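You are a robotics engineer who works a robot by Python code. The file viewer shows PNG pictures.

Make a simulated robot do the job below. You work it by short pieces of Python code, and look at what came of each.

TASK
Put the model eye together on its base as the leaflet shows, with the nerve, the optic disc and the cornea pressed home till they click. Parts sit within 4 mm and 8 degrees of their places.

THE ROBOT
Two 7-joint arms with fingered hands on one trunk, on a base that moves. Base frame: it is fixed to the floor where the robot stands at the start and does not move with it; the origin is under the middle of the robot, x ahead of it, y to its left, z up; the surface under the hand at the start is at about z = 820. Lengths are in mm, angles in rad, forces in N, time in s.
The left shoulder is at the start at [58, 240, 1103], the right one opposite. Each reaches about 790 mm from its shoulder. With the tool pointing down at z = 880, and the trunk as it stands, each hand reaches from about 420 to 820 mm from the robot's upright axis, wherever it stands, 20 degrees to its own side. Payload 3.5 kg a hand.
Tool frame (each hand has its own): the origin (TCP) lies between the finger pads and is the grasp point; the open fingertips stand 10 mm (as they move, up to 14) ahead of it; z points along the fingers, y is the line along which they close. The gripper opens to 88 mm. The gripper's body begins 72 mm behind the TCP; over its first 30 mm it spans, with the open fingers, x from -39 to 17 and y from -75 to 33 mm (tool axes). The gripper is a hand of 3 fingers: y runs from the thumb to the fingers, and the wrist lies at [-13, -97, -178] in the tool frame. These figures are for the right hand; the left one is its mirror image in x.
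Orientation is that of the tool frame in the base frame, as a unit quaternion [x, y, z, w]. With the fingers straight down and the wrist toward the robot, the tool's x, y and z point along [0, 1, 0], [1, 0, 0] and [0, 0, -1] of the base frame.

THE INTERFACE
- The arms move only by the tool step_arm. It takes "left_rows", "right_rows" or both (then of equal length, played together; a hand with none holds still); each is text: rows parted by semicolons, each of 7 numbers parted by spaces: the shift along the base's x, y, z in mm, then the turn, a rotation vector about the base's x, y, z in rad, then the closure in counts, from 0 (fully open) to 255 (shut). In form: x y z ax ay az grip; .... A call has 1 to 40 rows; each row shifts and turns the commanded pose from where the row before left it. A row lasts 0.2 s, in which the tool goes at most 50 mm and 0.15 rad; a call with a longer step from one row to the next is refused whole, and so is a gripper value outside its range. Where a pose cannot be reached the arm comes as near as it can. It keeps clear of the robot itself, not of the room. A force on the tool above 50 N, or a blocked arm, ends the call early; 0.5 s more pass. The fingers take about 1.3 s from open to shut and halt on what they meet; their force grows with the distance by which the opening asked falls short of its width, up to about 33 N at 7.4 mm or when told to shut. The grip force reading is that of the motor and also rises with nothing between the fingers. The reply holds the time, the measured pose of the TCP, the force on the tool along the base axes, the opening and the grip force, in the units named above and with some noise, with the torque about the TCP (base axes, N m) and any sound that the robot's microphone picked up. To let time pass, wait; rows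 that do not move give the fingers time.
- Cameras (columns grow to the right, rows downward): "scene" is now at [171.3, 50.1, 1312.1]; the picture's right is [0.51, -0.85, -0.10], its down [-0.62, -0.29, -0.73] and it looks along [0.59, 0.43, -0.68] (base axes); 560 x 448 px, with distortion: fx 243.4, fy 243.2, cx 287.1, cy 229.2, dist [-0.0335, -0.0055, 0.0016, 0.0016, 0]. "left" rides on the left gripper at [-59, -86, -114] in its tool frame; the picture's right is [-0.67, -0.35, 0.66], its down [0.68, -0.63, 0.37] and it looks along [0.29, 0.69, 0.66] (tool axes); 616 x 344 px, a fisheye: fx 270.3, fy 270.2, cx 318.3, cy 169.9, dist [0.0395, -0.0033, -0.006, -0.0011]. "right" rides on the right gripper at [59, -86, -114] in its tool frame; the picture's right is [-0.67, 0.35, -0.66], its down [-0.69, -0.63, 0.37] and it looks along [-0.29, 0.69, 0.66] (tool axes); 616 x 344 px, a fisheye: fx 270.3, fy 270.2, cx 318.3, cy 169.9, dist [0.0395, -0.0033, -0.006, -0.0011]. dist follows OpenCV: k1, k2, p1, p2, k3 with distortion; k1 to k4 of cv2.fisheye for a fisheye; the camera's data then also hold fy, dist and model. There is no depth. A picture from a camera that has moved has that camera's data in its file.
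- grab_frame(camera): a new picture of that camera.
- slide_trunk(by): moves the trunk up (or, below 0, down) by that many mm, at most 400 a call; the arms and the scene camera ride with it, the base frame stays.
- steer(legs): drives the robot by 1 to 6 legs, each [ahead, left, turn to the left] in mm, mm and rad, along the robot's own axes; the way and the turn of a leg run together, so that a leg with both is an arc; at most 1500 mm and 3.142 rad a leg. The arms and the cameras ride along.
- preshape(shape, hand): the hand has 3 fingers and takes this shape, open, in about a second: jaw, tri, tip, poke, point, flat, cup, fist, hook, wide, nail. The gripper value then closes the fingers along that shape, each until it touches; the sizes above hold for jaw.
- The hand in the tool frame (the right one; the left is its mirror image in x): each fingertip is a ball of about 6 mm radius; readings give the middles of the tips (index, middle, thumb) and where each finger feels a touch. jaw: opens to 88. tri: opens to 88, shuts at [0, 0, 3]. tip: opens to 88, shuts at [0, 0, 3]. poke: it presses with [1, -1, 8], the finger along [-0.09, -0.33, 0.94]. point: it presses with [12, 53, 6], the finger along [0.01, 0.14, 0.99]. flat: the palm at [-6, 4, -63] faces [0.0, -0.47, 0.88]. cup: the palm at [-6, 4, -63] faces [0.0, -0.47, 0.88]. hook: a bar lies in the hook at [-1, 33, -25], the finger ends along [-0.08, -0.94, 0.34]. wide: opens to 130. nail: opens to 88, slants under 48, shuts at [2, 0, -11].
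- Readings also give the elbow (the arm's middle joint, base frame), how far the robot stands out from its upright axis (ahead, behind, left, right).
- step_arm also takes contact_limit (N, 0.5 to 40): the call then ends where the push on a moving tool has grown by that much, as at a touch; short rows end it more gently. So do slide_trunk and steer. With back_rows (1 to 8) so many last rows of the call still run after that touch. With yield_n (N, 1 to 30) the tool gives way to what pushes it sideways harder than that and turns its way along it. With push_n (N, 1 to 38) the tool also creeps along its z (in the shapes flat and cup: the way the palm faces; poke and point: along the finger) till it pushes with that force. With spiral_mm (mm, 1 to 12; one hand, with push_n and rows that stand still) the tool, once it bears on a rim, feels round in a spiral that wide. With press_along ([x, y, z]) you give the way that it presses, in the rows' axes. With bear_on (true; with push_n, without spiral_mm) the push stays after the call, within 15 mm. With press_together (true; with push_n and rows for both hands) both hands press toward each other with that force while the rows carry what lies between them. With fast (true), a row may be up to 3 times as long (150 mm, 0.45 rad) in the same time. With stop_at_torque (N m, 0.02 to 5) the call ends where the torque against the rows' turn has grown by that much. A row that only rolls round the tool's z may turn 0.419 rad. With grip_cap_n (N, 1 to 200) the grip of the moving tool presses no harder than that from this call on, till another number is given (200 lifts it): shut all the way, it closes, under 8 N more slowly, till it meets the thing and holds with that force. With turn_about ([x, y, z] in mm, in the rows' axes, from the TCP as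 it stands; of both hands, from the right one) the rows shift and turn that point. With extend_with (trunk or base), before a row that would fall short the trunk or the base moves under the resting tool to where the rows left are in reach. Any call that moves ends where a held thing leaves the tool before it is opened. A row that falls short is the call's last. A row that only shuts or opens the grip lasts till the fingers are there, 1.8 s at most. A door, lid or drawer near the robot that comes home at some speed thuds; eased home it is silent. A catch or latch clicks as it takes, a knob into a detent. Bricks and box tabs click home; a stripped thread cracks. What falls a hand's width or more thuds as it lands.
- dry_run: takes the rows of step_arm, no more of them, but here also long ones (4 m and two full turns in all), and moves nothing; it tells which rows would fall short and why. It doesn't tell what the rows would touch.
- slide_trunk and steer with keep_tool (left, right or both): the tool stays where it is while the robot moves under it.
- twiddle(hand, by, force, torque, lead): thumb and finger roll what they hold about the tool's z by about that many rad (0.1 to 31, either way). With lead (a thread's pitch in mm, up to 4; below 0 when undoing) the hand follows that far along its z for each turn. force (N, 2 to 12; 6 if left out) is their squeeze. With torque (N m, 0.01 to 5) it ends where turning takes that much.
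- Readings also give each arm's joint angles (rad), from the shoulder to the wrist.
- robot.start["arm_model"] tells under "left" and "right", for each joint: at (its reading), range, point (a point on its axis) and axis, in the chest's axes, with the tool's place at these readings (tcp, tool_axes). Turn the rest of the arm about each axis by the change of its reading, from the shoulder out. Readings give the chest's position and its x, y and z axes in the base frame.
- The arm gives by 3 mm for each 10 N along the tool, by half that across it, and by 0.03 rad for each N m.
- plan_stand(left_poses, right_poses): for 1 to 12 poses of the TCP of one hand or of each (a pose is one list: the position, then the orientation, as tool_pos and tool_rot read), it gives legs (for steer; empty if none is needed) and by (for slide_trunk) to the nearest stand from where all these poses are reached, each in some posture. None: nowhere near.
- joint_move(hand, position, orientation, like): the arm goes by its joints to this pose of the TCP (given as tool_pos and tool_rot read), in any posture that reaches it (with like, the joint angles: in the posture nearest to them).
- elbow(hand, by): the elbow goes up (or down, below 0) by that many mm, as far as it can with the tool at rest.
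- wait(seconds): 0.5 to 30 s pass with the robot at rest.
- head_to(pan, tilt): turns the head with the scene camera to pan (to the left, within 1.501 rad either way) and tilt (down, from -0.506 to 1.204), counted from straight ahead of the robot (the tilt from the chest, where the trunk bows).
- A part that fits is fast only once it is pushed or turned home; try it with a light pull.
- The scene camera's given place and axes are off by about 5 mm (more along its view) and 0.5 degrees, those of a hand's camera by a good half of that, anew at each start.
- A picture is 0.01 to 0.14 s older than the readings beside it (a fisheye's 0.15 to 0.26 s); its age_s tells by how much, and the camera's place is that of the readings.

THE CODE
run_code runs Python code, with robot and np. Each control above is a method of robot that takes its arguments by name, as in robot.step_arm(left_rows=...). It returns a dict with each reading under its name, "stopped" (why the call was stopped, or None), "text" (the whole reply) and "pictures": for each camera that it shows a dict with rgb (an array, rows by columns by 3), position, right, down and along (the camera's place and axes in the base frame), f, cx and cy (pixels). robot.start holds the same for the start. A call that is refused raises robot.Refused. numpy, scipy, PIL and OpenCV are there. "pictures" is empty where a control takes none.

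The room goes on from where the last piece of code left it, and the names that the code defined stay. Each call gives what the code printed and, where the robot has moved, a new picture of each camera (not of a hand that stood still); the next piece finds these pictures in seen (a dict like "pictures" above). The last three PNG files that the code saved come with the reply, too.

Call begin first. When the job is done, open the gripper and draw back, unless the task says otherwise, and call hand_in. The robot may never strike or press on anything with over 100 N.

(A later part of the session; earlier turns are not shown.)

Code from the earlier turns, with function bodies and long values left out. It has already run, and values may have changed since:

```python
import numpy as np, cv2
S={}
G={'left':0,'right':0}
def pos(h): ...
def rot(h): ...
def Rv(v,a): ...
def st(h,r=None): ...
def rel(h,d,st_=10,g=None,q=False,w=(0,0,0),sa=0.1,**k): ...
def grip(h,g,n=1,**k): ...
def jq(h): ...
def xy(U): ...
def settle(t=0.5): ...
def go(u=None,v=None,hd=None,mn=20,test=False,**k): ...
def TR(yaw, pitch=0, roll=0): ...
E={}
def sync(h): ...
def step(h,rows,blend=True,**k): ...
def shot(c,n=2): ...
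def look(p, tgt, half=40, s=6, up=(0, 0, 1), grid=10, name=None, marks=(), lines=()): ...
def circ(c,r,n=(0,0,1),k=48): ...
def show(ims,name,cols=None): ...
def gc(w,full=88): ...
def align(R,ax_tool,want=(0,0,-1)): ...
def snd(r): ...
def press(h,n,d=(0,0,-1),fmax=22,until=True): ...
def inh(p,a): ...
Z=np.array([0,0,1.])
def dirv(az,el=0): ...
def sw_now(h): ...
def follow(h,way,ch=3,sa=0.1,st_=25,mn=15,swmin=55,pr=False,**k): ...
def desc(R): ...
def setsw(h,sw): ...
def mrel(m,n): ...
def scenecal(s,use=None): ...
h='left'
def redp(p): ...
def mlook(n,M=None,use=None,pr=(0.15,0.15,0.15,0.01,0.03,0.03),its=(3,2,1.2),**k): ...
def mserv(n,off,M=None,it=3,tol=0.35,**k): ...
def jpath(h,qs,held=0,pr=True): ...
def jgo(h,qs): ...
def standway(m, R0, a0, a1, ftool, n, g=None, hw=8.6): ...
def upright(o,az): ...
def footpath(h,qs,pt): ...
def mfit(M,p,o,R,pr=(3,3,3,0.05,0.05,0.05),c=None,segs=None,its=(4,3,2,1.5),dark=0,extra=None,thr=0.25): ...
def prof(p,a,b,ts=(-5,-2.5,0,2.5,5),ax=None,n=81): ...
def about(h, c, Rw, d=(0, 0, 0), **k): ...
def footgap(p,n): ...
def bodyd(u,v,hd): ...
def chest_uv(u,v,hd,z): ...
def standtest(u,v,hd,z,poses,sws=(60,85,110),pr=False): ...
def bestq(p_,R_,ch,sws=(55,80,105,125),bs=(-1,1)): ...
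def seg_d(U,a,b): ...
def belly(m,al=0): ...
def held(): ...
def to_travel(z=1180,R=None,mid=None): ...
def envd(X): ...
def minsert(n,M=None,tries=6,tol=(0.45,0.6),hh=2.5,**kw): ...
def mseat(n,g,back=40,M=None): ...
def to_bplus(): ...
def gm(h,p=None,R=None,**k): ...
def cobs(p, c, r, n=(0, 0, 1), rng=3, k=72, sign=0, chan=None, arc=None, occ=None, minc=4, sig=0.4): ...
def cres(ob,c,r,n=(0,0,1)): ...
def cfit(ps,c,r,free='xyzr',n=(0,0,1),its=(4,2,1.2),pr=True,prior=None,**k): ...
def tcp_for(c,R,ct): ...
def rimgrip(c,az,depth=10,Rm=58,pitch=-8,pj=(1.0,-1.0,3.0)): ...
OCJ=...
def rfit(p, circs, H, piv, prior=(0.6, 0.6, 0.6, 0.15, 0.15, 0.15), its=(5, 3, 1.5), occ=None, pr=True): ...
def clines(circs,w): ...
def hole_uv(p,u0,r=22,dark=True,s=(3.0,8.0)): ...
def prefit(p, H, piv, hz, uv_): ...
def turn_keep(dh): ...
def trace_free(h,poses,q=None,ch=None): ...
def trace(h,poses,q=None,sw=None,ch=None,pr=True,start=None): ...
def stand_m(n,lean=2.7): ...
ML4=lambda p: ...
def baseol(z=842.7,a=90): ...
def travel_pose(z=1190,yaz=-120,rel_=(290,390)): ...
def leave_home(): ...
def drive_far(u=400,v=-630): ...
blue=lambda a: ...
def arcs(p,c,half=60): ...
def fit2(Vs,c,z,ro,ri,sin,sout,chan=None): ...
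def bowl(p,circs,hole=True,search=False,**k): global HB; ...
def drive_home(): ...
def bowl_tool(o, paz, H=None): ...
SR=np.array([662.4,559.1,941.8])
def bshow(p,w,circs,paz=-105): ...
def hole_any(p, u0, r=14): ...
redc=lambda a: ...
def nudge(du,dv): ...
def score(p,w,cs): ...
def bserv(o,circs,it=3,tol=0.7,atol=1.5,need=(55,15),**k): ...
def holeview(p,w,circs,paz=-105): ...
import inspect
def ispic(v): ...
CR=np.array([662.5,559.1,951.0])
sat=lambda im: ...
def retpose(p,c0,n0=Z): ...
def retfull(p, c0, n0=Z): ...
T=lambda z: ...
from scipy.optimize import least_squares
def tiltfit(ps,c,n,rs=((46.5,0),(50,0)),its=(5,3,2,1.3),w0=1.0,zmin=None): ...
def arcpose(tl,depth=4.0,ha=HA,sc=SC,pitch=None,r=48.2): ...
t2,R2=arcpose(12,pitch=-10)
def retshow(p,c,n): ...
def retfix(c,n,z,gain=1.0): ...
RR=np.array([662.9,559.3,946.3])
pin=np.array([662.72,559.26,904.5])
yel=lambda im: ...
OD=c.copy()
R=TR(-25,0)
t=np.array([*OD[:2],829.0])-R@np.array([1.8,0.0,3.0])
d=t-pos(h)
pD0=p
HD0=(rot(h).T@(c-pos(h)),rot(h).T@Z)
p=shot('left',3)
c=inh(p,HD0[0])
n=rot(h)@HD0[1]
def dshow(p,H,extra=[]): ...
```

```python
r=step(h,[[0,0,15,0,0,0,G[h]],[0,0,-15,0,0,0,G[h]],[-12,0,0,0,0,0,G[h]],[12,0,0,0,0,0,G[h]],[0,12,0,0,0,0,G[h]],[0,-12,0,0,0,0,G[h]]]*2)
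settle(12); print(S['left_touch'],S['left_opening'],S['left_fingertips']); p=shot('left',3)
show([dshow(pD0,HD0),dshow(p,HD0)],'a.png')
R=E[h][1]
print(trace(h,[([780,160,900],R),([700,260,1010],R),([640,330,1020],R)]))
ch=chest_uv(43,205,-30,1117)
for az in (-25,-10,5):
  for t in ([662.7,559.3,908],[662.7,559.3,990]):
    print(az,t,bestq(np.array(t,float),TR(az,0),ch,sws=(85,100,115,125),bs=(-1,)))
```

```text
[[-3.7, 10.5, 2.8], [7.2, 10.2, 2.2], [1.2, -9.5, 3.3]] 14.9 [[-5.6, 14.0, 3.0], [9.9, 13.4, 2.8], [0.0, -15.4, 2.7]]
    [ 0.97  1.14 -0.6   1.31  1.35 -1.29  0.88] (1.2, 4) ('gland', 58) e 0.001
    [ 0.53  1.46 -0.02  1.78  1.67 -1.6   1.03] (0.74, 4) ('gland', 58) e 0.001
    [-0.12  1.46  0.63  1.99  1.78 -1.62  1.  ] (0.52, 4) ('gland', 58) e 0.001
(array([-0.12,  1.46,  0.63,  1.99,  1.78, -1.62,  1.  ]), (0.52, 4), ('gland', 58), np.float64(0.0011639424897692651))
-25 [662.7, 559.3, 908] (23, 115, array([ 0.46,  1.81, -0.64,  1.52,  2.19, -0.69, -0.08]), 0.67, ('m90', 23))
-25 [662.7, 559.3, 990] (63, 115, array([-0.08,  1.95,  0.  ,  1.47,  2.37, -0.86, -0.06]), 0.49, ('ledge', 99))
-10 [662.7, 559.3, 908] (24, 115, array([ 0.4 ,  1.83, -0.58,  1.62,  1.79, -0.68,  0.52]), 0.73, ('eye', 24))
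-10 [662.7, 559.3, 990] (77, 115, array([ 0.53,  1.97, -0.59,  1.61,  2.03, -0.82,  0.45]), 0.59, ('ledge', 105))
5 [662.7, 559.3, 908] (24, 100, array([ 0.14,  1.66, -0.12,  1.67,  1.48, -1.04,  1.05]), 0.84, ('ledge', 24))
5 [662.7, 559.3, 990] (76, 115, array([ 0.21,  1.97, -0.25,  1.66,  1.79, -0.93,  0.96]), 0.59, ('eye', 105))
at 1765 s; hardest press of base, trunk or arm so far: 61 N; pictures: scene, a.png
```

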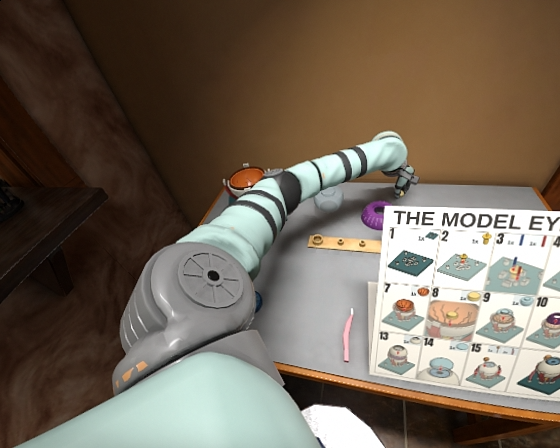

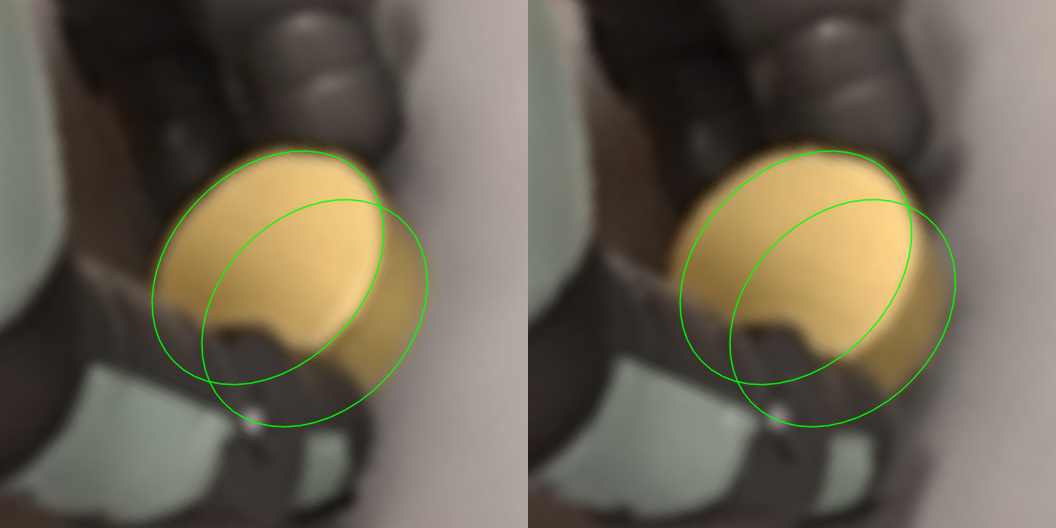

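```python
red=lambda im: im[...,0].astype(float)
ych=lambda im: im[...,0].astype(float)-im[...,2]
def dfit(p,H,its=(2.5,1.6,1.0),pr=True):
    T0=inh(p,np.zeros(3)); Rt=np.array([inh(p,e)-T0 for e in np.eye(3)]).T
    c=T0+Rt@H[0]; n=Rt@H[1]; c0=c.copy(); n0=n.copy(); e1=np.cross(n0,Rt[:,1]); e1/=np.linalg.norm(e1); e2=np.cross(n0,e1)
    v=p['position']-c; v-=n*(v@n); v/=np.linalg.norm(v)
    for rng in its:
        ob=cobs(p,c,11.05,n,rng,k=60,sign=-1,chan=red,minc=3,occ=OCD)
        ob2=cobs(p,c-8.3*n,11.05,n,rng,k=60,sign=-1,chan=ych,minc=2,occ=OCD)
        def pt(o): return o
        def f(x):
            n_=n0+x[3]*e1+x[4]*e2; n_/=np.linalg.norm(n_); c_=c0+x[:3]
            m=(c_-3*n_)-(c0-3*n0)
            r2=cres(ob2,c_-8.3*n_,11.05,n_) if ob2 else np.zeros(0)
            return np.concatenate([cres(ob,c_,11.05,n_),0*r2,0.25*m])
        x=least_squares(f,np.zeros(5),loss='soft_l1',f_scale=0.25).x; c=c0+x[:3]; n=n0+x[3]*e1+x[4]*e2; n/=np.linalg.norm(n)
    H=(Rt.T@(c-T0),Rt.T@n)
    if pr: print('disc top',c,'tilt',np.degrees(n[:2]),'n',len(ob),'med %.2f'%np.median(abs(cres(ob,c,11.05,n))),'hand',H[0],np.degrees(H[1][:2]))
    return H,c,n
print(OCJ)
OCD=None
HD,c,n=dfit(pD0,HD0); HD,c,n=dfit(p,HD0); show([dshow(p,HD)],'a.png')
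```

```text
[[  0. 100.]
 [235. 120.]
 [290. 165.]
 [335. 205.]
 [348. 235.]
 [348. 252.]
 [325. 264.]
 [300. 272.]
 [280. 282.]
 [245. 272.]
 [190. 240.]
 [140. 344.]
 [  0. 344.]]
disc top [811.46 137.95 826.33] tilt [-1.48 -2.74] n 52 med 0.10 hand [4.06 5.14 4.94] [-3.36  0.16]
disc top [807.14 137.39 836.04] tilt [-5.8  -8.37] n 51 med 0.06 hand [1.92 1.59 0.36] [-10.23  -1.36]
at 1765 s; hardest press of base, trunk or arm so far: 61 N; pictures: a.png
```

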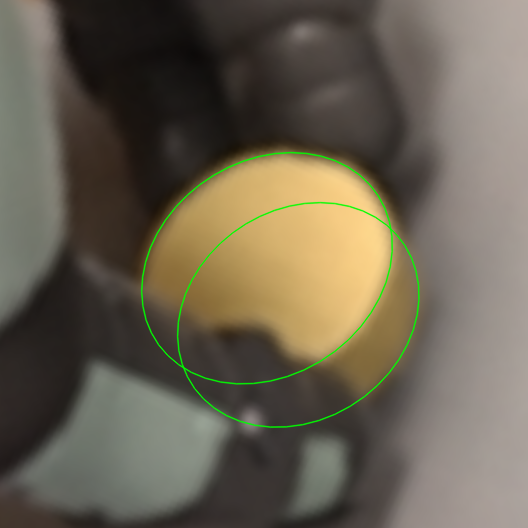

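```python
follow(h,[(np.array([790,150,880]),R),(np.array([770,200,930]),R)],ch=4)
print(S['left_touch'])
p=shot('left',2); HD,c,n=dfit(p,HD)
R=TR(-20,0)
print(trace(h,[([720,260,1000],R)]), sw_now(h))
```

```text
left p=[771.3 201.2 928.5] F=[-0.5 -0.2 -1.1] T=[0.03 0.03 0.  ] open=14.4 ff=3.7
[[-4.1, 10.2, 3.1], [6.7, 9.8, 2.9], [1.0, -10.1, 2.0]]
disc top [775.55 203.11 926.71] tilt [-4.77 -9.6 ] n 51 med 0.13 hand [2.76 3.49 2.32] [-10.88   0.11]
    [ 0.64  1.52 -0.22  1.72  1.63 -1.5   1.09] (0.8, 4) ('bwall', 110) e 0.001
(array([ 0.64,  1.52, -0.22,  1.72,  1.63, -1.5 ,  1.09]), (0.8, 4), ('bwall', 110), np.float64(0.0005743845840353105)) 80.5933680711094
at 1768 s; hardest press of base, trunk or arm so far: 61 N; pictures: scene, left
```

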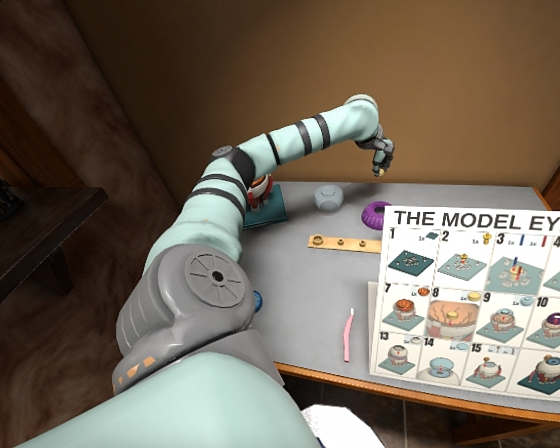

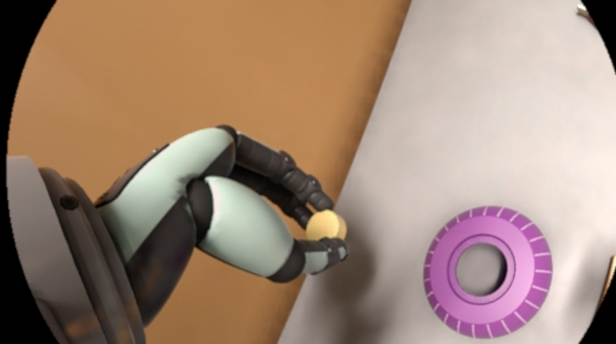

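```python
CV=[p]
cc,RD,_=cfit([pD0],inh(pD0,HD0[0]),11.05,free='xyr',sign=-1,k=60,its=(2,1.2),chan=red); HA_=rot(h).T@(cc-inh(pD0,np.zeros(3))); 
T0=inh(pD0,np.zeros(3)); Rt=np.array([inh(pD0,e)-T0 for e in np.eye(3)]).T; ANC=Rt.T@(cc-3*Z-T0); print(RD,ANC)
def dfit(p,H,its=(2.5,1.6,1.0),pr=True,wa=1.0):
    T0=inh(p,np.zeros(3)); Rt=np.array([inh(p,e)-T0 for e in np.eye(3)]).T
    n0=Rt@H[1]; anc=T0+Rt@ANC; c0=anc+3*n0; c=c0.copy(); n=n0.copy(); e1=np.cross(n0,Rt[:,1]); e1/=np.linalg.norm(e1); e2=np.cross(n0,e1)
    for rng in its:
        ob=cobs(p,c,RD,n,rng,k=60,sign=-1,chan=red,minc=3)
        def f(x):
            n_=n0+x[3]*e1+x[4]*e2; n_/=np.linalg.norm(n_); c_=c0+x[:3]
            return np.concatenate([cres(ob,c_,RD,n_),wa*(Rt.T@(c_-3*n_-anc))*np.array([1,0.7,0.4])])
        x=least_squares(f,np.zeros(5),loss='soft_l1',f_scale=0.25).x; c=c0+x[:3]; n=n0+x[3]*e1+x[4]*e2; n/=np.linalg.norm(n)
    H=(Rt.T@(c-T0),Rt.T@n)
    if pr: print('disc top',c,'tilt',np.degrees(n[:2]),'n',len(ob),'med %.2f'%np.median(abs(cres(ob,c,RD,n))),'hand',H[0],np.degrees(H[1][:2]))
    return H,c,n
dfit(pD0,HD0); HD,c,n=dfit(p,HD)
gm(h,[715,270,1005],R,ch=4); setsw(h,100); sync(h)
go(u=32,v=195,mn=12); go(hd=-30,mn=12); sync(h); print(pos(h),jq(h),sw_now(h),S['left_touch'])
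p=shot('left',2); HD,c,n=dfit(p,HD); show([dshow(p,HD)],'a.png')
```

```text
cfit c [806.9  137.26 831.16] r 10.85 tilt [0. 0.] n 53 med 0.11
10.845123766207928 [1.48 1.33 3.1 ]
disc top [807.05 137.27 830.99] tilt [-0.64 -0.4 ] n 53 med 0.09 hand [1.55 1.48 0.27] [-0.88 -0.08]
disc top [773.29 202.61 929.18] tilt [-4.44 -9.73] n 51 med 0.13 hand [ 1.34  1.68 -0.15] [-10.86   0.47]
err 1.5 mm 0.3 deg q [ 0.76  1.72 -0.49  1.76  1.71 -1.28  1.06] sw 95 ('bwall', 140) left p=[ 713.6  270.6 1005.2] F=[ 0.  -0.2 -0.5] T=[-0.02  0.04  0.  ] open=13.2 ff=4.5
elbow 19 None sw 99 [ 0.94  1.77 -0.73  1.77  1.72 -1.2   1.06] ('bwall', 141)
way [ 32.   195.   -45.21] {'col': 19}
at [ 32.66 194.79 -44.81]
way [ 32.66 194.79 -30.  ] {'col': 25}
at [ 30.3  189.49 -30.31]
[ 660.8  450.2 1005.5] [ 0.94  1.77 -0.72  1.77  1.72 -1.2   1.06] 99.20616796305566 [[-3.5, 9.7, 3.0], [6.8, 9.1, 3.8], [1.2, -10.0, 1.8]]
disc top [ 661.71  452.58 1006.31] tilt [ -2.46 -11.2 ] n 52 med 0.10 hand [ 1.44  1.32 -0.54] [-11.63  -1.65]
at 1776 s; hardest press of base, trunk or arm so far: 61 N; pictures: scene, right, left, a.png
```

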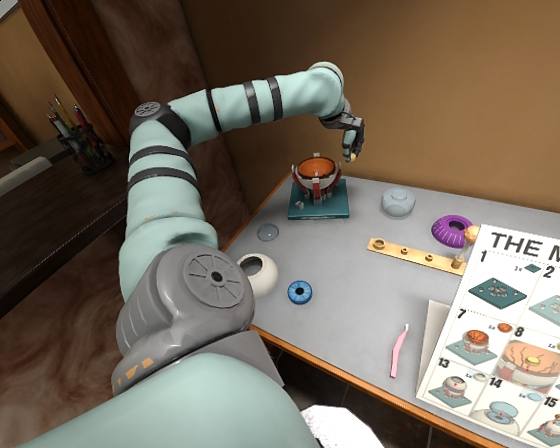

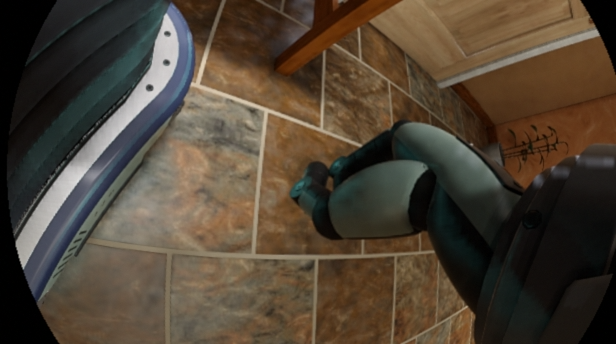

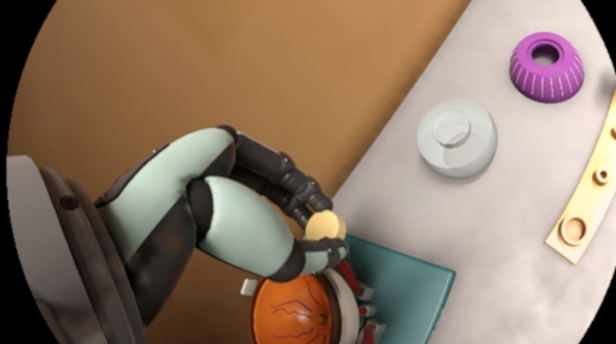

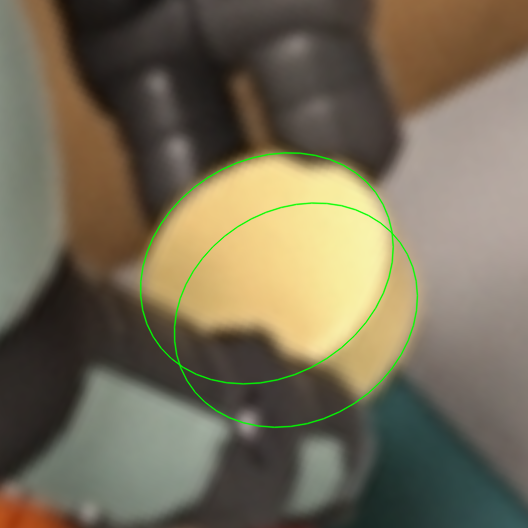

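```python
def dtool(zb,H,az=-8,xy_=None,k=1.0):
    R=TR(az,0); nn=H[1]*k+np.array([0,0,-1.])*(1-k); nn/=np.linalg.norm(nn); R=align(R,nn,Z)
    b=H[0]-8.3*H[1]; return np.array([*(pin[:2] if xy_ is None else xy_),zb])-R@b,R
t,R=dtool(975,HD); t2,_=dtool(903,HD)
print(desc(R),trace(h,[(t,R),(t2,R)],sw=112))
setsw(h,110); sync(h)
gm(h,t+np.array([0,-25,5]),R,ch=3); gm(h,t-30*Z+np.array([0,8,0]),R,contact_limit=4); settle()
p=shot('left',3); HD,c,n=dfit(p,HD); print(S['left_touch'],jq(h))
show([dshow(p,HD),look(p,pin,22,12,up=rot(h)[:,1],lines=[circ(pin,3.7),circ(pin-5*Z,4.9)]),look(p,RR,65,4,up=rot(h)[:,1],lines=[circ(RR,46.5),circ(SR,60)])],'a.png')
```

```text
Traceback (most recent call last):
  File "code301", line 4, in <module>
    t,R=dtool(975,HD); t2,_=dtool(903,HD)
        ~~~~~^^^^^^^^
  File "code301", line 2, in dtool
    R=TR(az,0); nn=H[1]*k+np.array([0,0,-1.])*(1-k); nn/=np.linalg.norm(nn); R=align(R,nn,Z)
ValueError: matmul: Input operand 1 does not have enough dimensions (has 0, gufunc core with signature (n?,k),(k,m?)->(n?,m?) requires 1)
at 1776 s; hardest press of base, trunk or arm so far: 61 N; pictures: none, as the robot has not moved
```

```python
RDS=float(RD); RD=np.array([[0,1,0],[1,0,0],[0,0,-1.]]).T
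import types,dis
def gnames(co):
    s={i.argval for i in dis.get_instructions(co) if i.opname=='LOAD_GLOBAL'}
    for k in co.co_consts:
        if isinstance(k,types.CodeType): s|=gnames(k)
    return s
used={}
for k,f in list(globals().items()):
    if isinstance(f,types.FunctionType) and f.__globals__ is globals():
        for n_ in gnames(f.__code__):
            if n_ in globals() and not isinstance(globals()[n_],(types.FunctionType,types.ModuleType,type)): used.setdefault(n_,[]).append(k)
print({k:v[:3] for k,v in used.items()})
src=inspect.getsource(dfit).replace('RD,','RDS,'); exec(src)
def dshow(p,H,extra=[]):
    c=inh(p,H[0]); n=(inh(p,H[0]+H[1])-c); return look(p,c,22,12,up=rot(h)[:,1],lines=[circ(c,RDS,n),circ(c-8.3*n,RDS,n)]+extra)
print(desc(TR(-20,0)),TR(-20,0),rot(h),desc(TR(-105,-12)))
```

```text
{'S': ['upd', 'pos', 'rot'], 'G': ['step', 'move', 'rel'], 'robot': ['step', 'dry', 'jmove'], 'E': ['step', 'gm', 'sync'], 'CAMP': ['campose', 'armpts'], 'Rl': ['lpose', 'lshot'], 'TL': ['lpose', 'panel'], 'eu': ['lpose', 'panel', '_envd0'], 'ln': ['lpose'], 'ex': ['lpose', 'panel', '_envd0'], '_A': ['fkc', 'ik1', 'iks'], 'LP': ['lshot'], 'RT': ['uv', 'xy'], 'OBJ': ['envd', '_envd1'], 'TA': ['where', 'pose_now', 'path_clear'], 'MNT': ['shot', 'cal', 'locate'], 'RD': ['TR', 'dfit'], 'SOCK': ['sockp', 'findsock', 'locate'], 'BASE': ['sockp', 'findsock', 'sock_m'], 'LH': ['_envd0', '_envd1'], 'LW': ['_envd0', '_envd1'], 'BL': ['_envd0', '_envd1'], 'Z': ['jway', 'rodplane', 'mframe'], 'top_t': ['rl'], 'f_t': ['rl'], 'foot_t': ['rl'], 'OCC': ['mobs'], 'cams': ['ci'], 'RED0': ['unpack'], 'PJ': ['tpose', 'inhand', 'guess'], 'RED': ['inhand', 'mshow', 'guess'], 'HM0': ['inhand'], 'HM': ['inhand', 'tool_for', 'sfit'], 'gm_pt': ['inhand', 'guess', 'sfit'], 'GAM': ['_mobs0'],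 'gb': ['belly'], 'PJJ': ['belly'], 'h': ['to_travel', 'drive_home', 'to_bplus'], 'HB': ['bowl', 'bowl_tool'], 'OCJ': ['bowl', 'score', 'retpose'], 'PIV': ['bowl', 'bowl_tool'], 'C0': ['baseol'], 'SR': ['bshow'], 'pin': ['holeview', 'retshow', 'dtool'], 'RET': ['retfull'], 'hc': ['T'], 'R': ['T'], 'CR': ['tiltfit', 'retshow'], 'ANC': ['dfit']}
y az -20 z az 0 el -90 [[ 0.34  0.94  0.  ]
 [ 0.94 -0.34  0.  ]
 [ 0.    0.   -1.  ]] [[ 0.09  1.   -0.  ]
 [ 1.   -0.09 -0.  ]
 [-0.   -0.   -1.  ]] y az -105 z az 75 el -78
at 1776 s; hardest press of base, trunk or arm so far: 61 N; pictures: none, as the robot has not moved
```

```python
t,R=dtool(975,HD); t2,_=dtool(903,HD)
print(desc(R),trace(h,[(t,R),(t2,R)],sw=112))
setsw(h,110); sync(h)
gm(h,t+np.array([0,-25,5]),R,ch=3); gm(h,t-30*Z+np.array([0,8,0]),R,contact_limit=4); settle()
p=shot('left',3); HD,c,n=dfit(p,HD); print(S['left_touch'],jq(h))
show([dshow(p,HD),look(p,pin,22,12,up=rot(h)[:,1],lines=[circ(pin,3.7),circ(pin-5*Z,4.9)]),look(p,RR,65,4,up=rot(h)[:,1],lines=[circ(RR,46.5),circ(SR,60)])],'a.png')
```

```text
[ 2.01  1.91 -2.14  1.45  2.33 -0.82  0.2 ] (0.43, 3) ('m90', 93) e 0.026
    [ 0.34  1.76 -0.5   1.42  2.21 -0.75  0.22] (0.43, 3) ('m90', 21) e 0.026
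y az -8 z az -106 el -78 (array([ 0.34,  1.76, -0.5 ,  1.42,  2.21, -0.75,  0.22]), (0.43, 3), ('m90', 21), np.float64(0.02620762565636965))
elbow 48 None sw 108 [ 2.04  1.81 -1.96  1.79  1.7  -1.02  1.03] ('m180', 130)
err 1.4 mm 0.2 deg q [ 1.91  1.93 -1.98  1.53  2.22 -0.84  0.35] sw 111 ('eye', 106) left p=[660.7 534.3 988.2] F=[0.5 0.2 0. ] T=[ 0.03 -0.02 -0.02] open=13.1 ff=4.6
err 2.3 mm 0.2 deg q [ 1.82  1.9  -2.03  1.44  2.39 -0.73  0.1 ] sw 117 ('m90', 67) left p=[662.2 567.5 954.4] F=[0.4 0.1 0.6] T=[ 0.    0.04 -0.01] open=13.3 ff=5.3
disc top [662.85 568.94 955.09] tilt [-1.27  2.13] n 52 med 0.07 hand [ 1.09  1.04 -0.85] [-9.63 -3.09]
[[-3.5, 9.9, 3.4], [7.0, 9.1, 3.3], [-0.2, -10.1, 2.6]] [ 1.82  1.9  -2.03  1.44  2.39 -0.73  0.1 ]
at 1783 s; hardest press of base, trunk or arm so far: 61 N; pictures: scene, left, a.png
```

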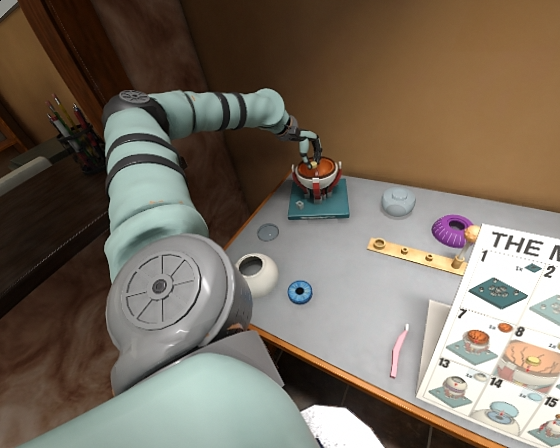

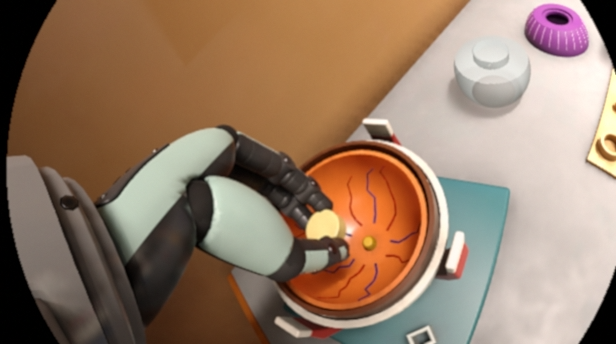

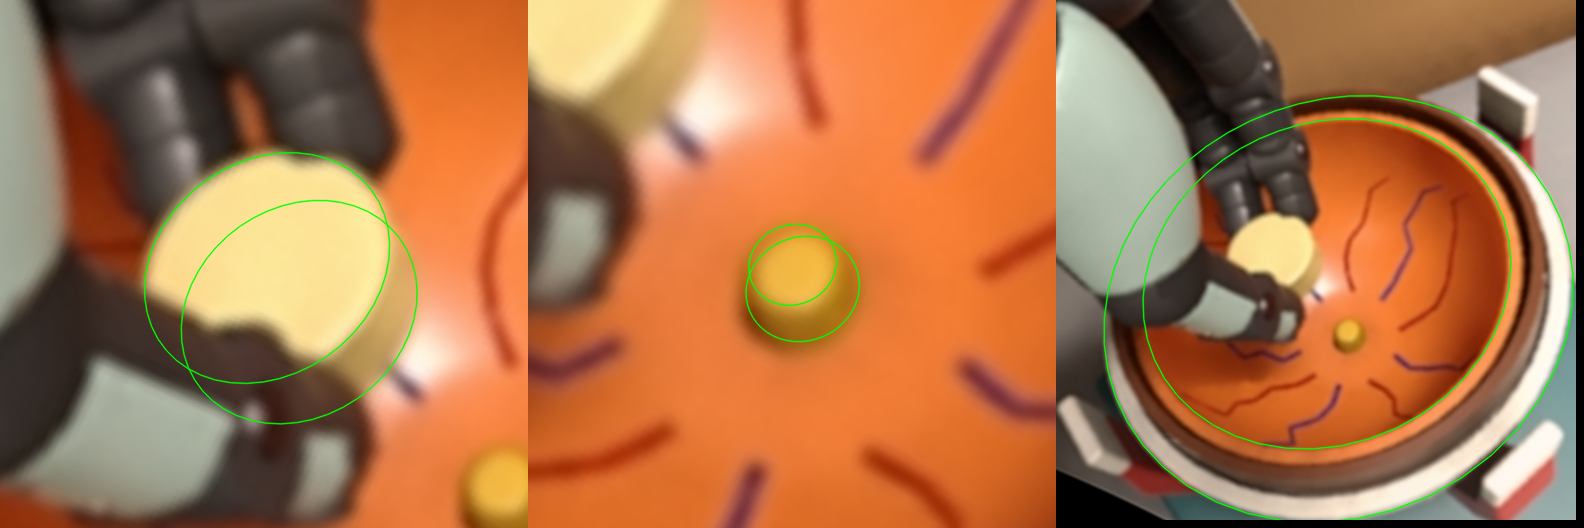

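```python
gch=lambda im: im[...,1].astype(float)
def pinfit(p):
    c_,_,_=cfit([p],[662.6,559.3,904.3],3.8,free='xy',sign=-1,k=36,its=(1.8,1.2),chan=gch,minc=2); return c_
pc=pinfit(p)
t,R=dtool(922,HD,xy_=pc[:2]); gm(h,t,R,contact_limit=4); settle()
p=shot('left',3); HD,c,n=dfit(p,HD); pc=pinfit(p); print('bottom',c-8.3*n,S['left_touch'],jq(h))
show([dshow(p,HD),look(p,pin,22,12,up=rot(h)[:,1],lines=[circ(pc,3.7),circ(pc-5*Z,4.9)]),look(scenecal(shot('scene',2),use=['p2']),CR,70,3.7)],'a.png')
```

```text
cfit c [662.16 559.46 904.3 ] r 3.80 tilt [0. 0.] n 36 med 0.25
err 1.0 mm 0.1 deg q [ 1.78  1.86 -2.05  1.47  2.32 -0.67  0.14] sw 121 ('m90', 44) left p=[660.7 559.3 929.3] F=[-0.2  0.1 -0.7] T=[ 0.   -0.02 -0.02] open=13.3 ff=5.1
disc top [661.74 560.19 930.1 ] tilt [2.01 5.49] n 51 med 0.10 hand [ 1.5   1.16 -1.25] [-3.97 -1.93]
cfit c [662.85 557.63 904.3 ] r 3.80 tilt [0. 0.] n 26 med 0.31
bottom [661.45 559.39 921.85] [[-3.7, 10.3, 3.1], [7.7, 10.3, 2.6], [1.5, -10.0, 1.8]] [ 1.78  1.86 -2.05  1.47  2.32 -0.68  0.14]
scenecal ['p2'] [-3.67 -1.94] 0.0
at 1786 s; hardest press of base, trunk or arm so far: 61 N; pictures: scene, left, a.png
```

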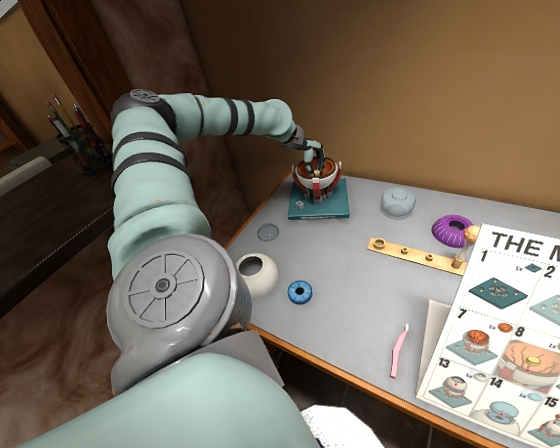

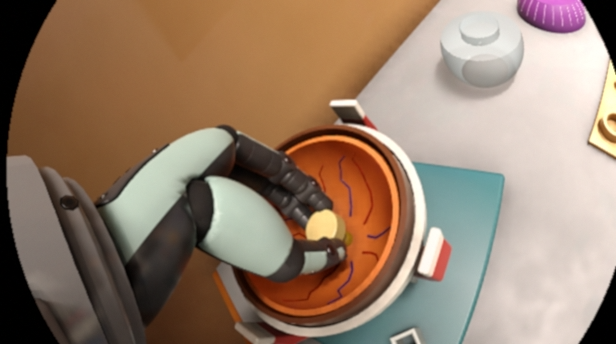

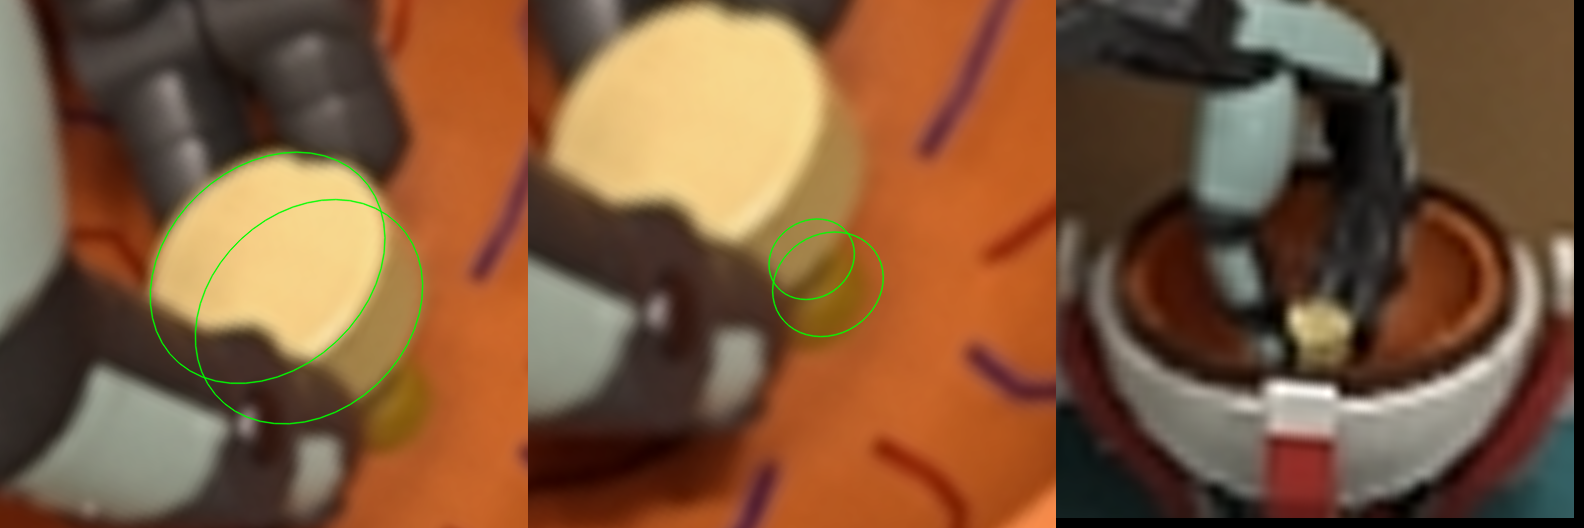

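```python
pc=np.array([662.3,559.4,904.3])
t,R=dtool(908,HD,xy_=pc[:2]); gm(h,t,R,contact_limit=4); settle()
p=shot('left',3); HD,c,n=dfit(p,HD); print('bottom',c-8.3*n,S['left_touch'],jq(h),S['left_mean force'])
cr,_,_=cfit([p],RR,46.5,free='xy',sign=1,k=120,its=(2.5,1.3),occ=OCJ,minc=2)
cs,_,_=cfit([p],SR,60,free='xy',sign=-1,k=120,its=(2.5,1.3),occ=OCJ,minc=2)
show([dshow(p,HD),look(p,RR,65,4,up=rot(h)[:,1],lines=[circ(cr,46.5),circ(cs,60)]),look(scenecal(shot('scene',2),use=['p2']),CR,70,3.7)],'a.png')
```

```text
err 0.5 mm 0.2 deg q [ 1.78  1.86 -2.07  1.54  2.04 -0.6   0.31] sw 121 ('eye', 34) left p=[661.2 557.6 915.2] F=[-0.7  0.1  0.7] T=[ 0.01 -0.05 -0.01] open=15.5 ff=4.9
disc top [661.43 558.43 916.3 ] tilt [ 2.49 -4.82] n 51 med 0.11 hand [ 1.31  1.35 -1.46] [-8.51  1.11]
bottom [661.07 559.13 908.04] [[-4.7, 8.8, 3.1], [7.3, 8.9, 3.8], [0.4, -10.5, 2.0]] [ 1.78  1.86 -2.07  1.54  2.04 -0.6   0.31] [0.1, 0.18, -0.2]
cfit c [662.62 559.43 946.3 ] r 46.50 tilt [0. 0.] n 71 med 0.20
cfit c [663.43 559.09 941.8 ] r 60.00 tilt [0. 0.] n 52 med 0.16
scenecal ['p2'] [-3.77 -1.97] 0.0
at 1788 s; hardest press of base, trunk or arm so far: 61 N; pictures: scene, left, a.png
```

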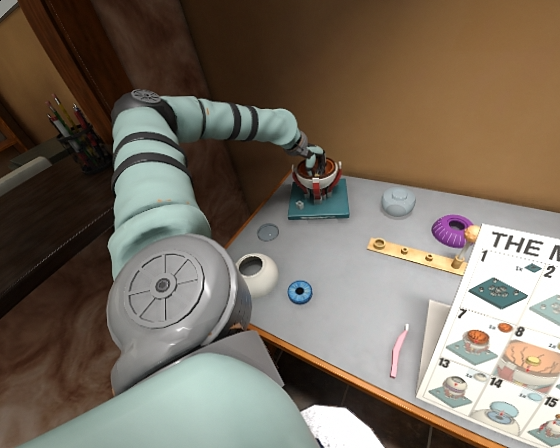

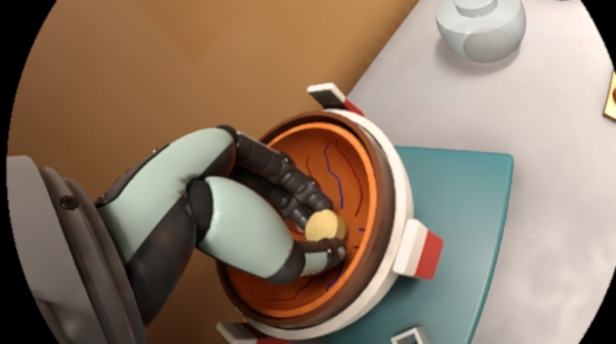

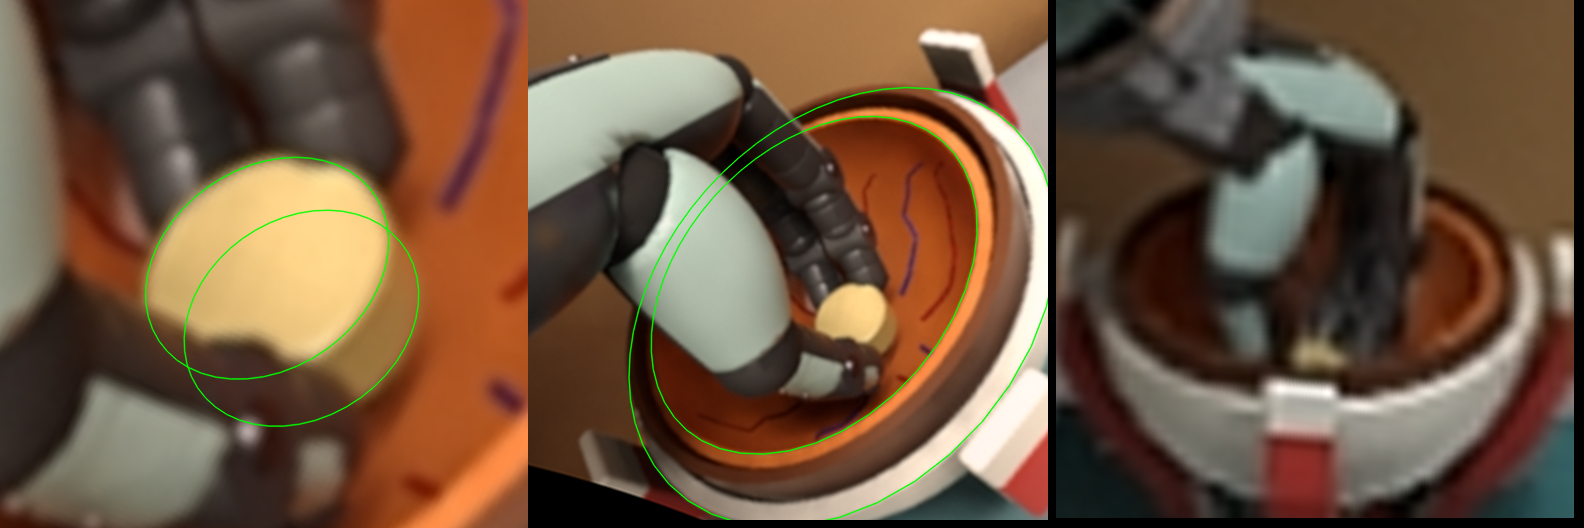

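```python
r=about(h,c-8.3*n,Rv(np.cross(n,Z)/np.linalg.norm(np.cross(n,Z)),2.5),(1.4,0.3,-1.5),contact_limit=3.5); settle()
p=shot('left',2); HD,c,n=dfit(p,HD); b=c-8.3*n; print('bottom',b)
d=np.clip(np.array([662.5,559.4])-b[:2],-1,1)*0.7
r=rel(h,(d[0],d[1],-5.5),st_=1.1,contact_limit=3.5); settle(); print(snd(r),S['left_mean force'],S['left_touch'])
p=shot('left',3); HD,c,n=dfit(p,HD); print('bottom',c-8.3*n)
show([dshow(p,HD),look(scenecal(shot('scene',2),use=['p2']),CR,70,3.7)],'a.png')
```

```text
disc top [662.85 561.74 915.58] tilt [ 1.58 -4.81] n 50 med 0.11 hand [ 1.15  1.57 -1.42] [-10.21   1.62]
bottom [662.62 562.43 907.32]
left p=[661.  558.5 908.8] F=[ 0.3  0.  -0.9] T=[-0.03  0.01  0.02] open=14.3 ff=5.6
[] [-0.15, 0.26, -0.24] [[-4.2, 9.9, 3.2], [7.4, 9.4, 2.6], [0.3, -9.6, 2.7]]
disc top [662.11 559.32 910.53] tilt [-0.74 -2.3 ] n 51 med 0.09 hand [ 1.2   1.2  -1.57] [-8.09 -0.98]
bottom [662.21 559.66 902.24]
scenecal ['p2'] [-3.77 -1.86] 0.0
at 1793 s; hardest press of base, trunk or arm so far: 61 N; pictures: scene, left, a.png
```

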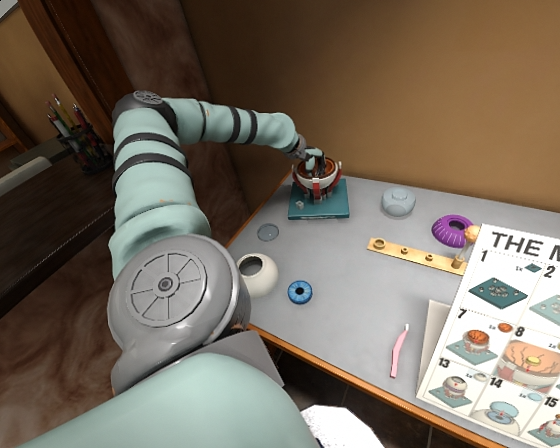

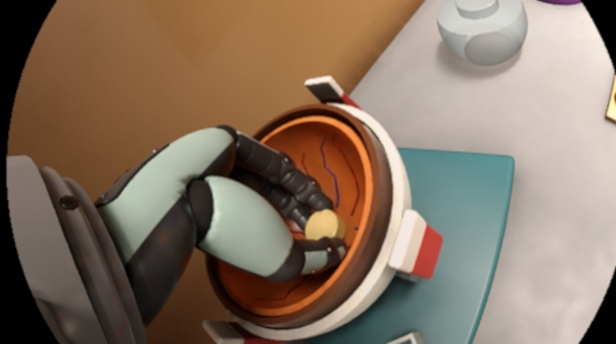

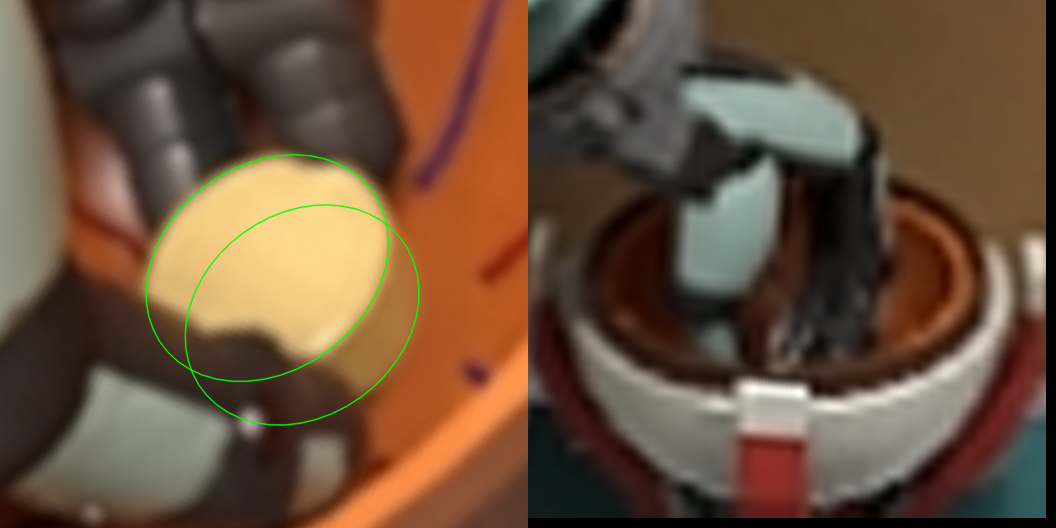

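```python
for i in range(3):
    r=rel(h,(0,0,-1.5),st_=0.75,contact_limit=3.5,q=True); settle(); p=shot('left',2); HD,c,n=dfit(p,HD)
    print(snd(r),bool(r['stopped']),pos(h),S['left_mean force'],S['left_touch'],'bottom',c-8.3*n)
    if r['stopped'] or S['left_mean force'][2]>1.5: break
show([dshow(p,HD),look(scenecal(shot('scene',2),use=['p2']),CR,70,3.7)],'a.png')
```

```text
disc top [661.57 559.86 908.49] tilt [ 0.47 -1.57] n 50 med 0.10 hand [ 1.3   1.41 -1.68] [-7.16  0.1 ]
[] False [659.7 558.1 907.4] [0.31, -0.51, 0.32] [[-4.3, 10.0, 1.6], [6.7, 9.2, 2.1], [-0.7, -11.1, 1.5]] bottom [661.5  560.09 900.19]
disc top [662.85 559.16 908.43] tilt [ 0.16 -2.66] n 50 med 0.10 hand [ 1.27  1.39 -2.19] [-8.29 -0.06]
[] False [661.  557.7 907. ] [1.56, 0.85, 2.33] [[-3.7, 9.5, 2.1], [7.9, 9.1, 3.4], [-0.6, -12.3, 3.4]] bottom [662.83 559.54 900.14]
scenecal ['p2'] [-3.61 -1.85] 0.0
at 1797 s; hardest press of base, trunk or arm so far: 61 N; pictures: scene, a.png
```

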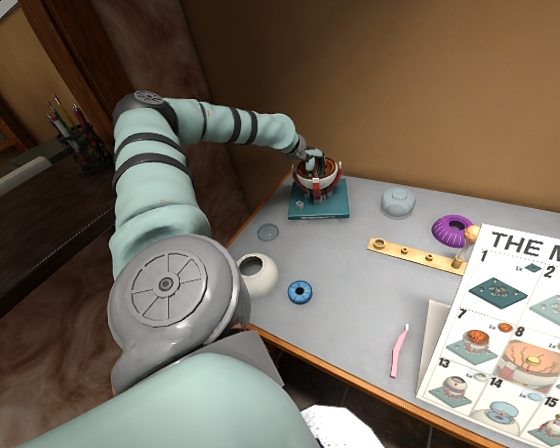

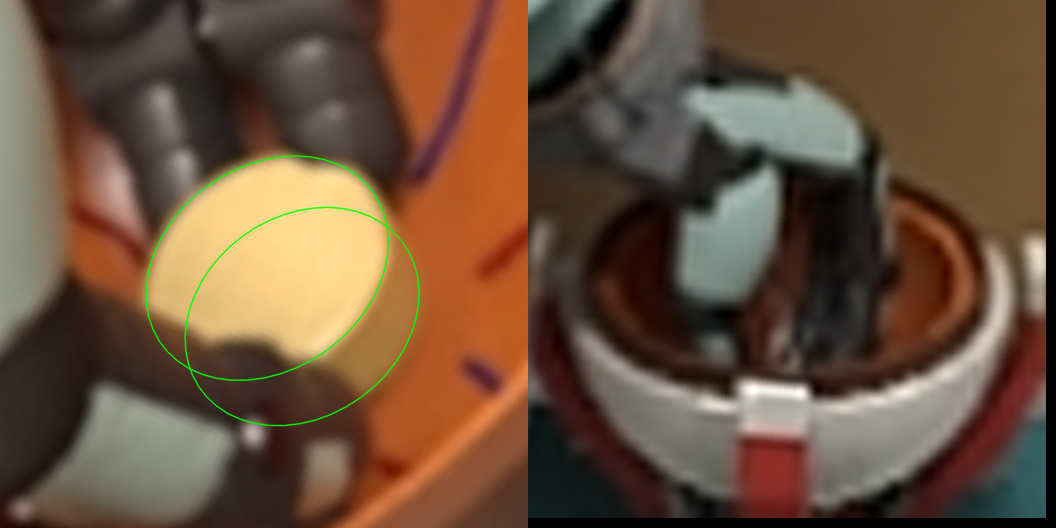

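```python
rel(h,(0,0,1.0),q=True)
r=step(h,[[0,0,0,0,0,0,gc(24)],[0,0,1.5,0,0,0,gc(24)],[0,0,0,0,0,0,gc(24)]],grip_cap_n=200); st(h,r); print(snd(r))
rel(h,(0,0,30),st_=6,contact_limit=4)
gm(h,pos(h)+np.array([0,12,5]),TR(-8,0),q=True); settle()
p=shot('left',3); c,_,_=cfit([p],[662.6,559.3,908.4],RDS,free='xyzab',sign=-1,k=60,its=(2.5,1.6,1),chan=gch); c,_,_=cfit([p],[662.6,559.3,908.4],RDS,free='xy',sign=-1,k=60,its=(2.5,1.6,1),chan=gch)
pE=p
show([look(p,c,22,12,up=rot(h)[:,1],lines=[circ(c,RDS),circ(c-8.3*Z,RDS)]),look(p,c,22,12,up=rot(h)[:,1]),look(p,RR,65,4,up=rot(h)[:,1],lines=[circ(RR,46.5),circ(SR,60)])],'a.png')
```

```text
left p=[661.  558.6 908.4] F=[-0.7  0.8  1.6] T=[-0.03 -0.01 -0.01] open=23.2 ff=0.0
[]
left p=[660.3 557.2 938.6] F=[ 0.7 -0.2 -0.1] T=[-0.01  0.01 -0.04] open=26.3 ff=0.0
cfit c [662.59 558.71 906.77] r 10.85 tilt [-0.25  0.5 ] n 60 med 0.08
cfit c [661.61 558.3  908.4 ] r 10.85 tilt [0. 0.] n 60 med 0.10
at 1803 s; hardest press of base, trunk or arm so far: 61 N; pictures: scene, left, a.png
```

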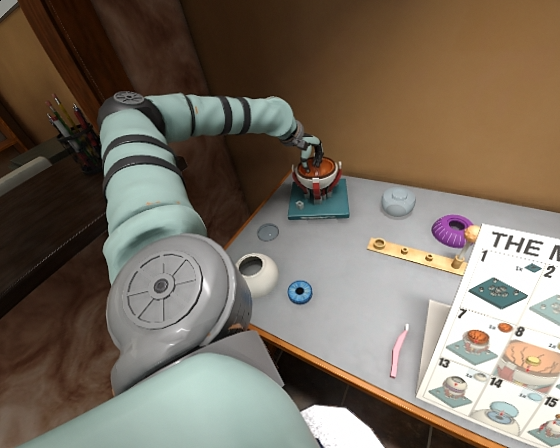

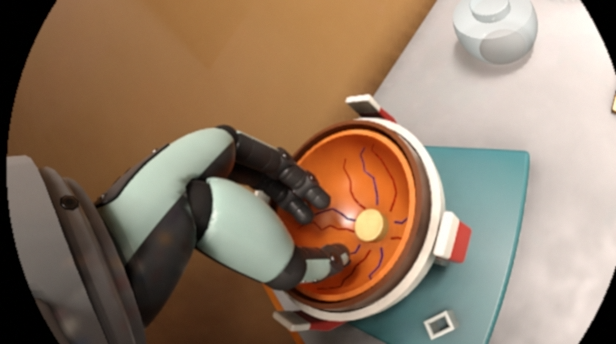

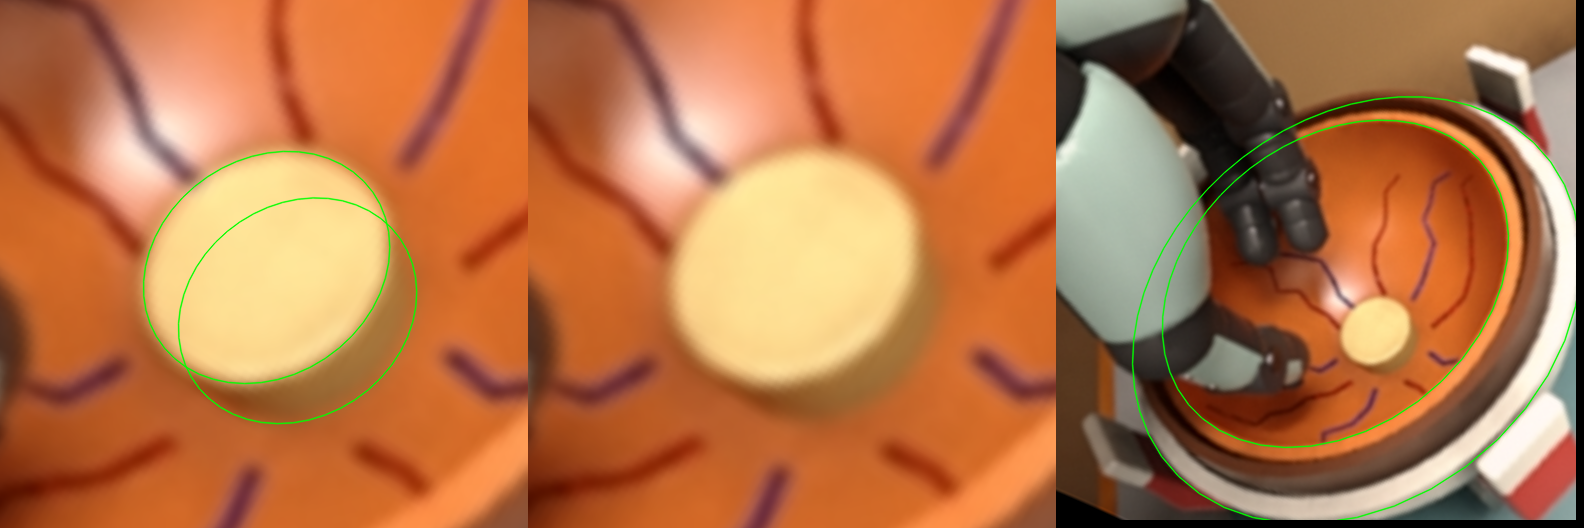

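```python
grip(h,255,3,grip_cap_n=12); print(S['left_fingertips'])
R=TR(-8,1); t=np.array([662.6,559.2,913.0])-R@np.array([1.3,0.5,3.0])
gm(h,t+6*Z,R,contact_limit=4); settle(); d=t-pos(h); print(d)
r=rel(h,(d[0]*0.8,d[1]*0.8,-3),st_=1.5,contact_limit=3.5); r=rel(h,(0,0,-6),st_=1,contact_limit=3.5); print(snd(r),S['left_touch'])
ok=press(h,9,(0,0,-1),fmax=20); print(ok,S['left_touch'])
```

```text
left p=[658.5 570.2 943.8] F=[ 0.4  0.7 -0.1] T=[ 0.02  0.02 -0.01] open=0.0 ff=12.1
[[-6.2, 1.8, 3.4], [8.4, 0.8, 2.0], [0.0, -2.8, 2.0]]
err 2.3 mm 0.2 deg q [ 1.76  1.89 -2.01  1.61  1.8  -0.58  0.48] sw 119 ('eye', 41) left p=[659.8 557.3 922.8] F=[ 0.6 -0.6  0.2] T=[ 0.01 -0.02 -0.03] open=0.0 ff=12.0
[ 2.17  0.69 -7.01]
left p=[663.2 558.4 919.4] F=[-0.2 -0.8  0.3] T=[0.04 0.01 0.  ] open=0.0 ff=12.3
left p=[664.7 558.8 913.9] F=[ 0.3 -0.3 -0.2] T=[ 0.04  0.01 -0.03] open=0.0 ff=12.3
[] [None, [13.7, 46.2, -25.8], [-3.0, -20.4, 9.5]]
left p=[664.3 558.3 913.6] F=[1.4 1.  4.8] T=[-0.04  0.01  0.02] open=0.0 ff=12.1
left p=[664.4 558.3 913.6] F=[0.1 1.  4.3] T=[0.   0.02 0.01] open=0.0 ff=11.9
left p=[664.6 557.1 914.2] F=[0.6 0.7 6.2] T=[-0.04  0.01  0.03] open=0.0 ff=11.9
left p=[664.6 557.  914.1] F=[0.2 1.5 9.6] T=[-0.04 -0.04  0.  ] open=0.0 ff=12.3 ['heard: snap']
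True [None, [13.7, 46.2, -25.8], [-3.0, -20.4, 9.5]]
at 1812 s; hardest press of base, trunk or arm so far: 61 N; pictures: scene, left
```

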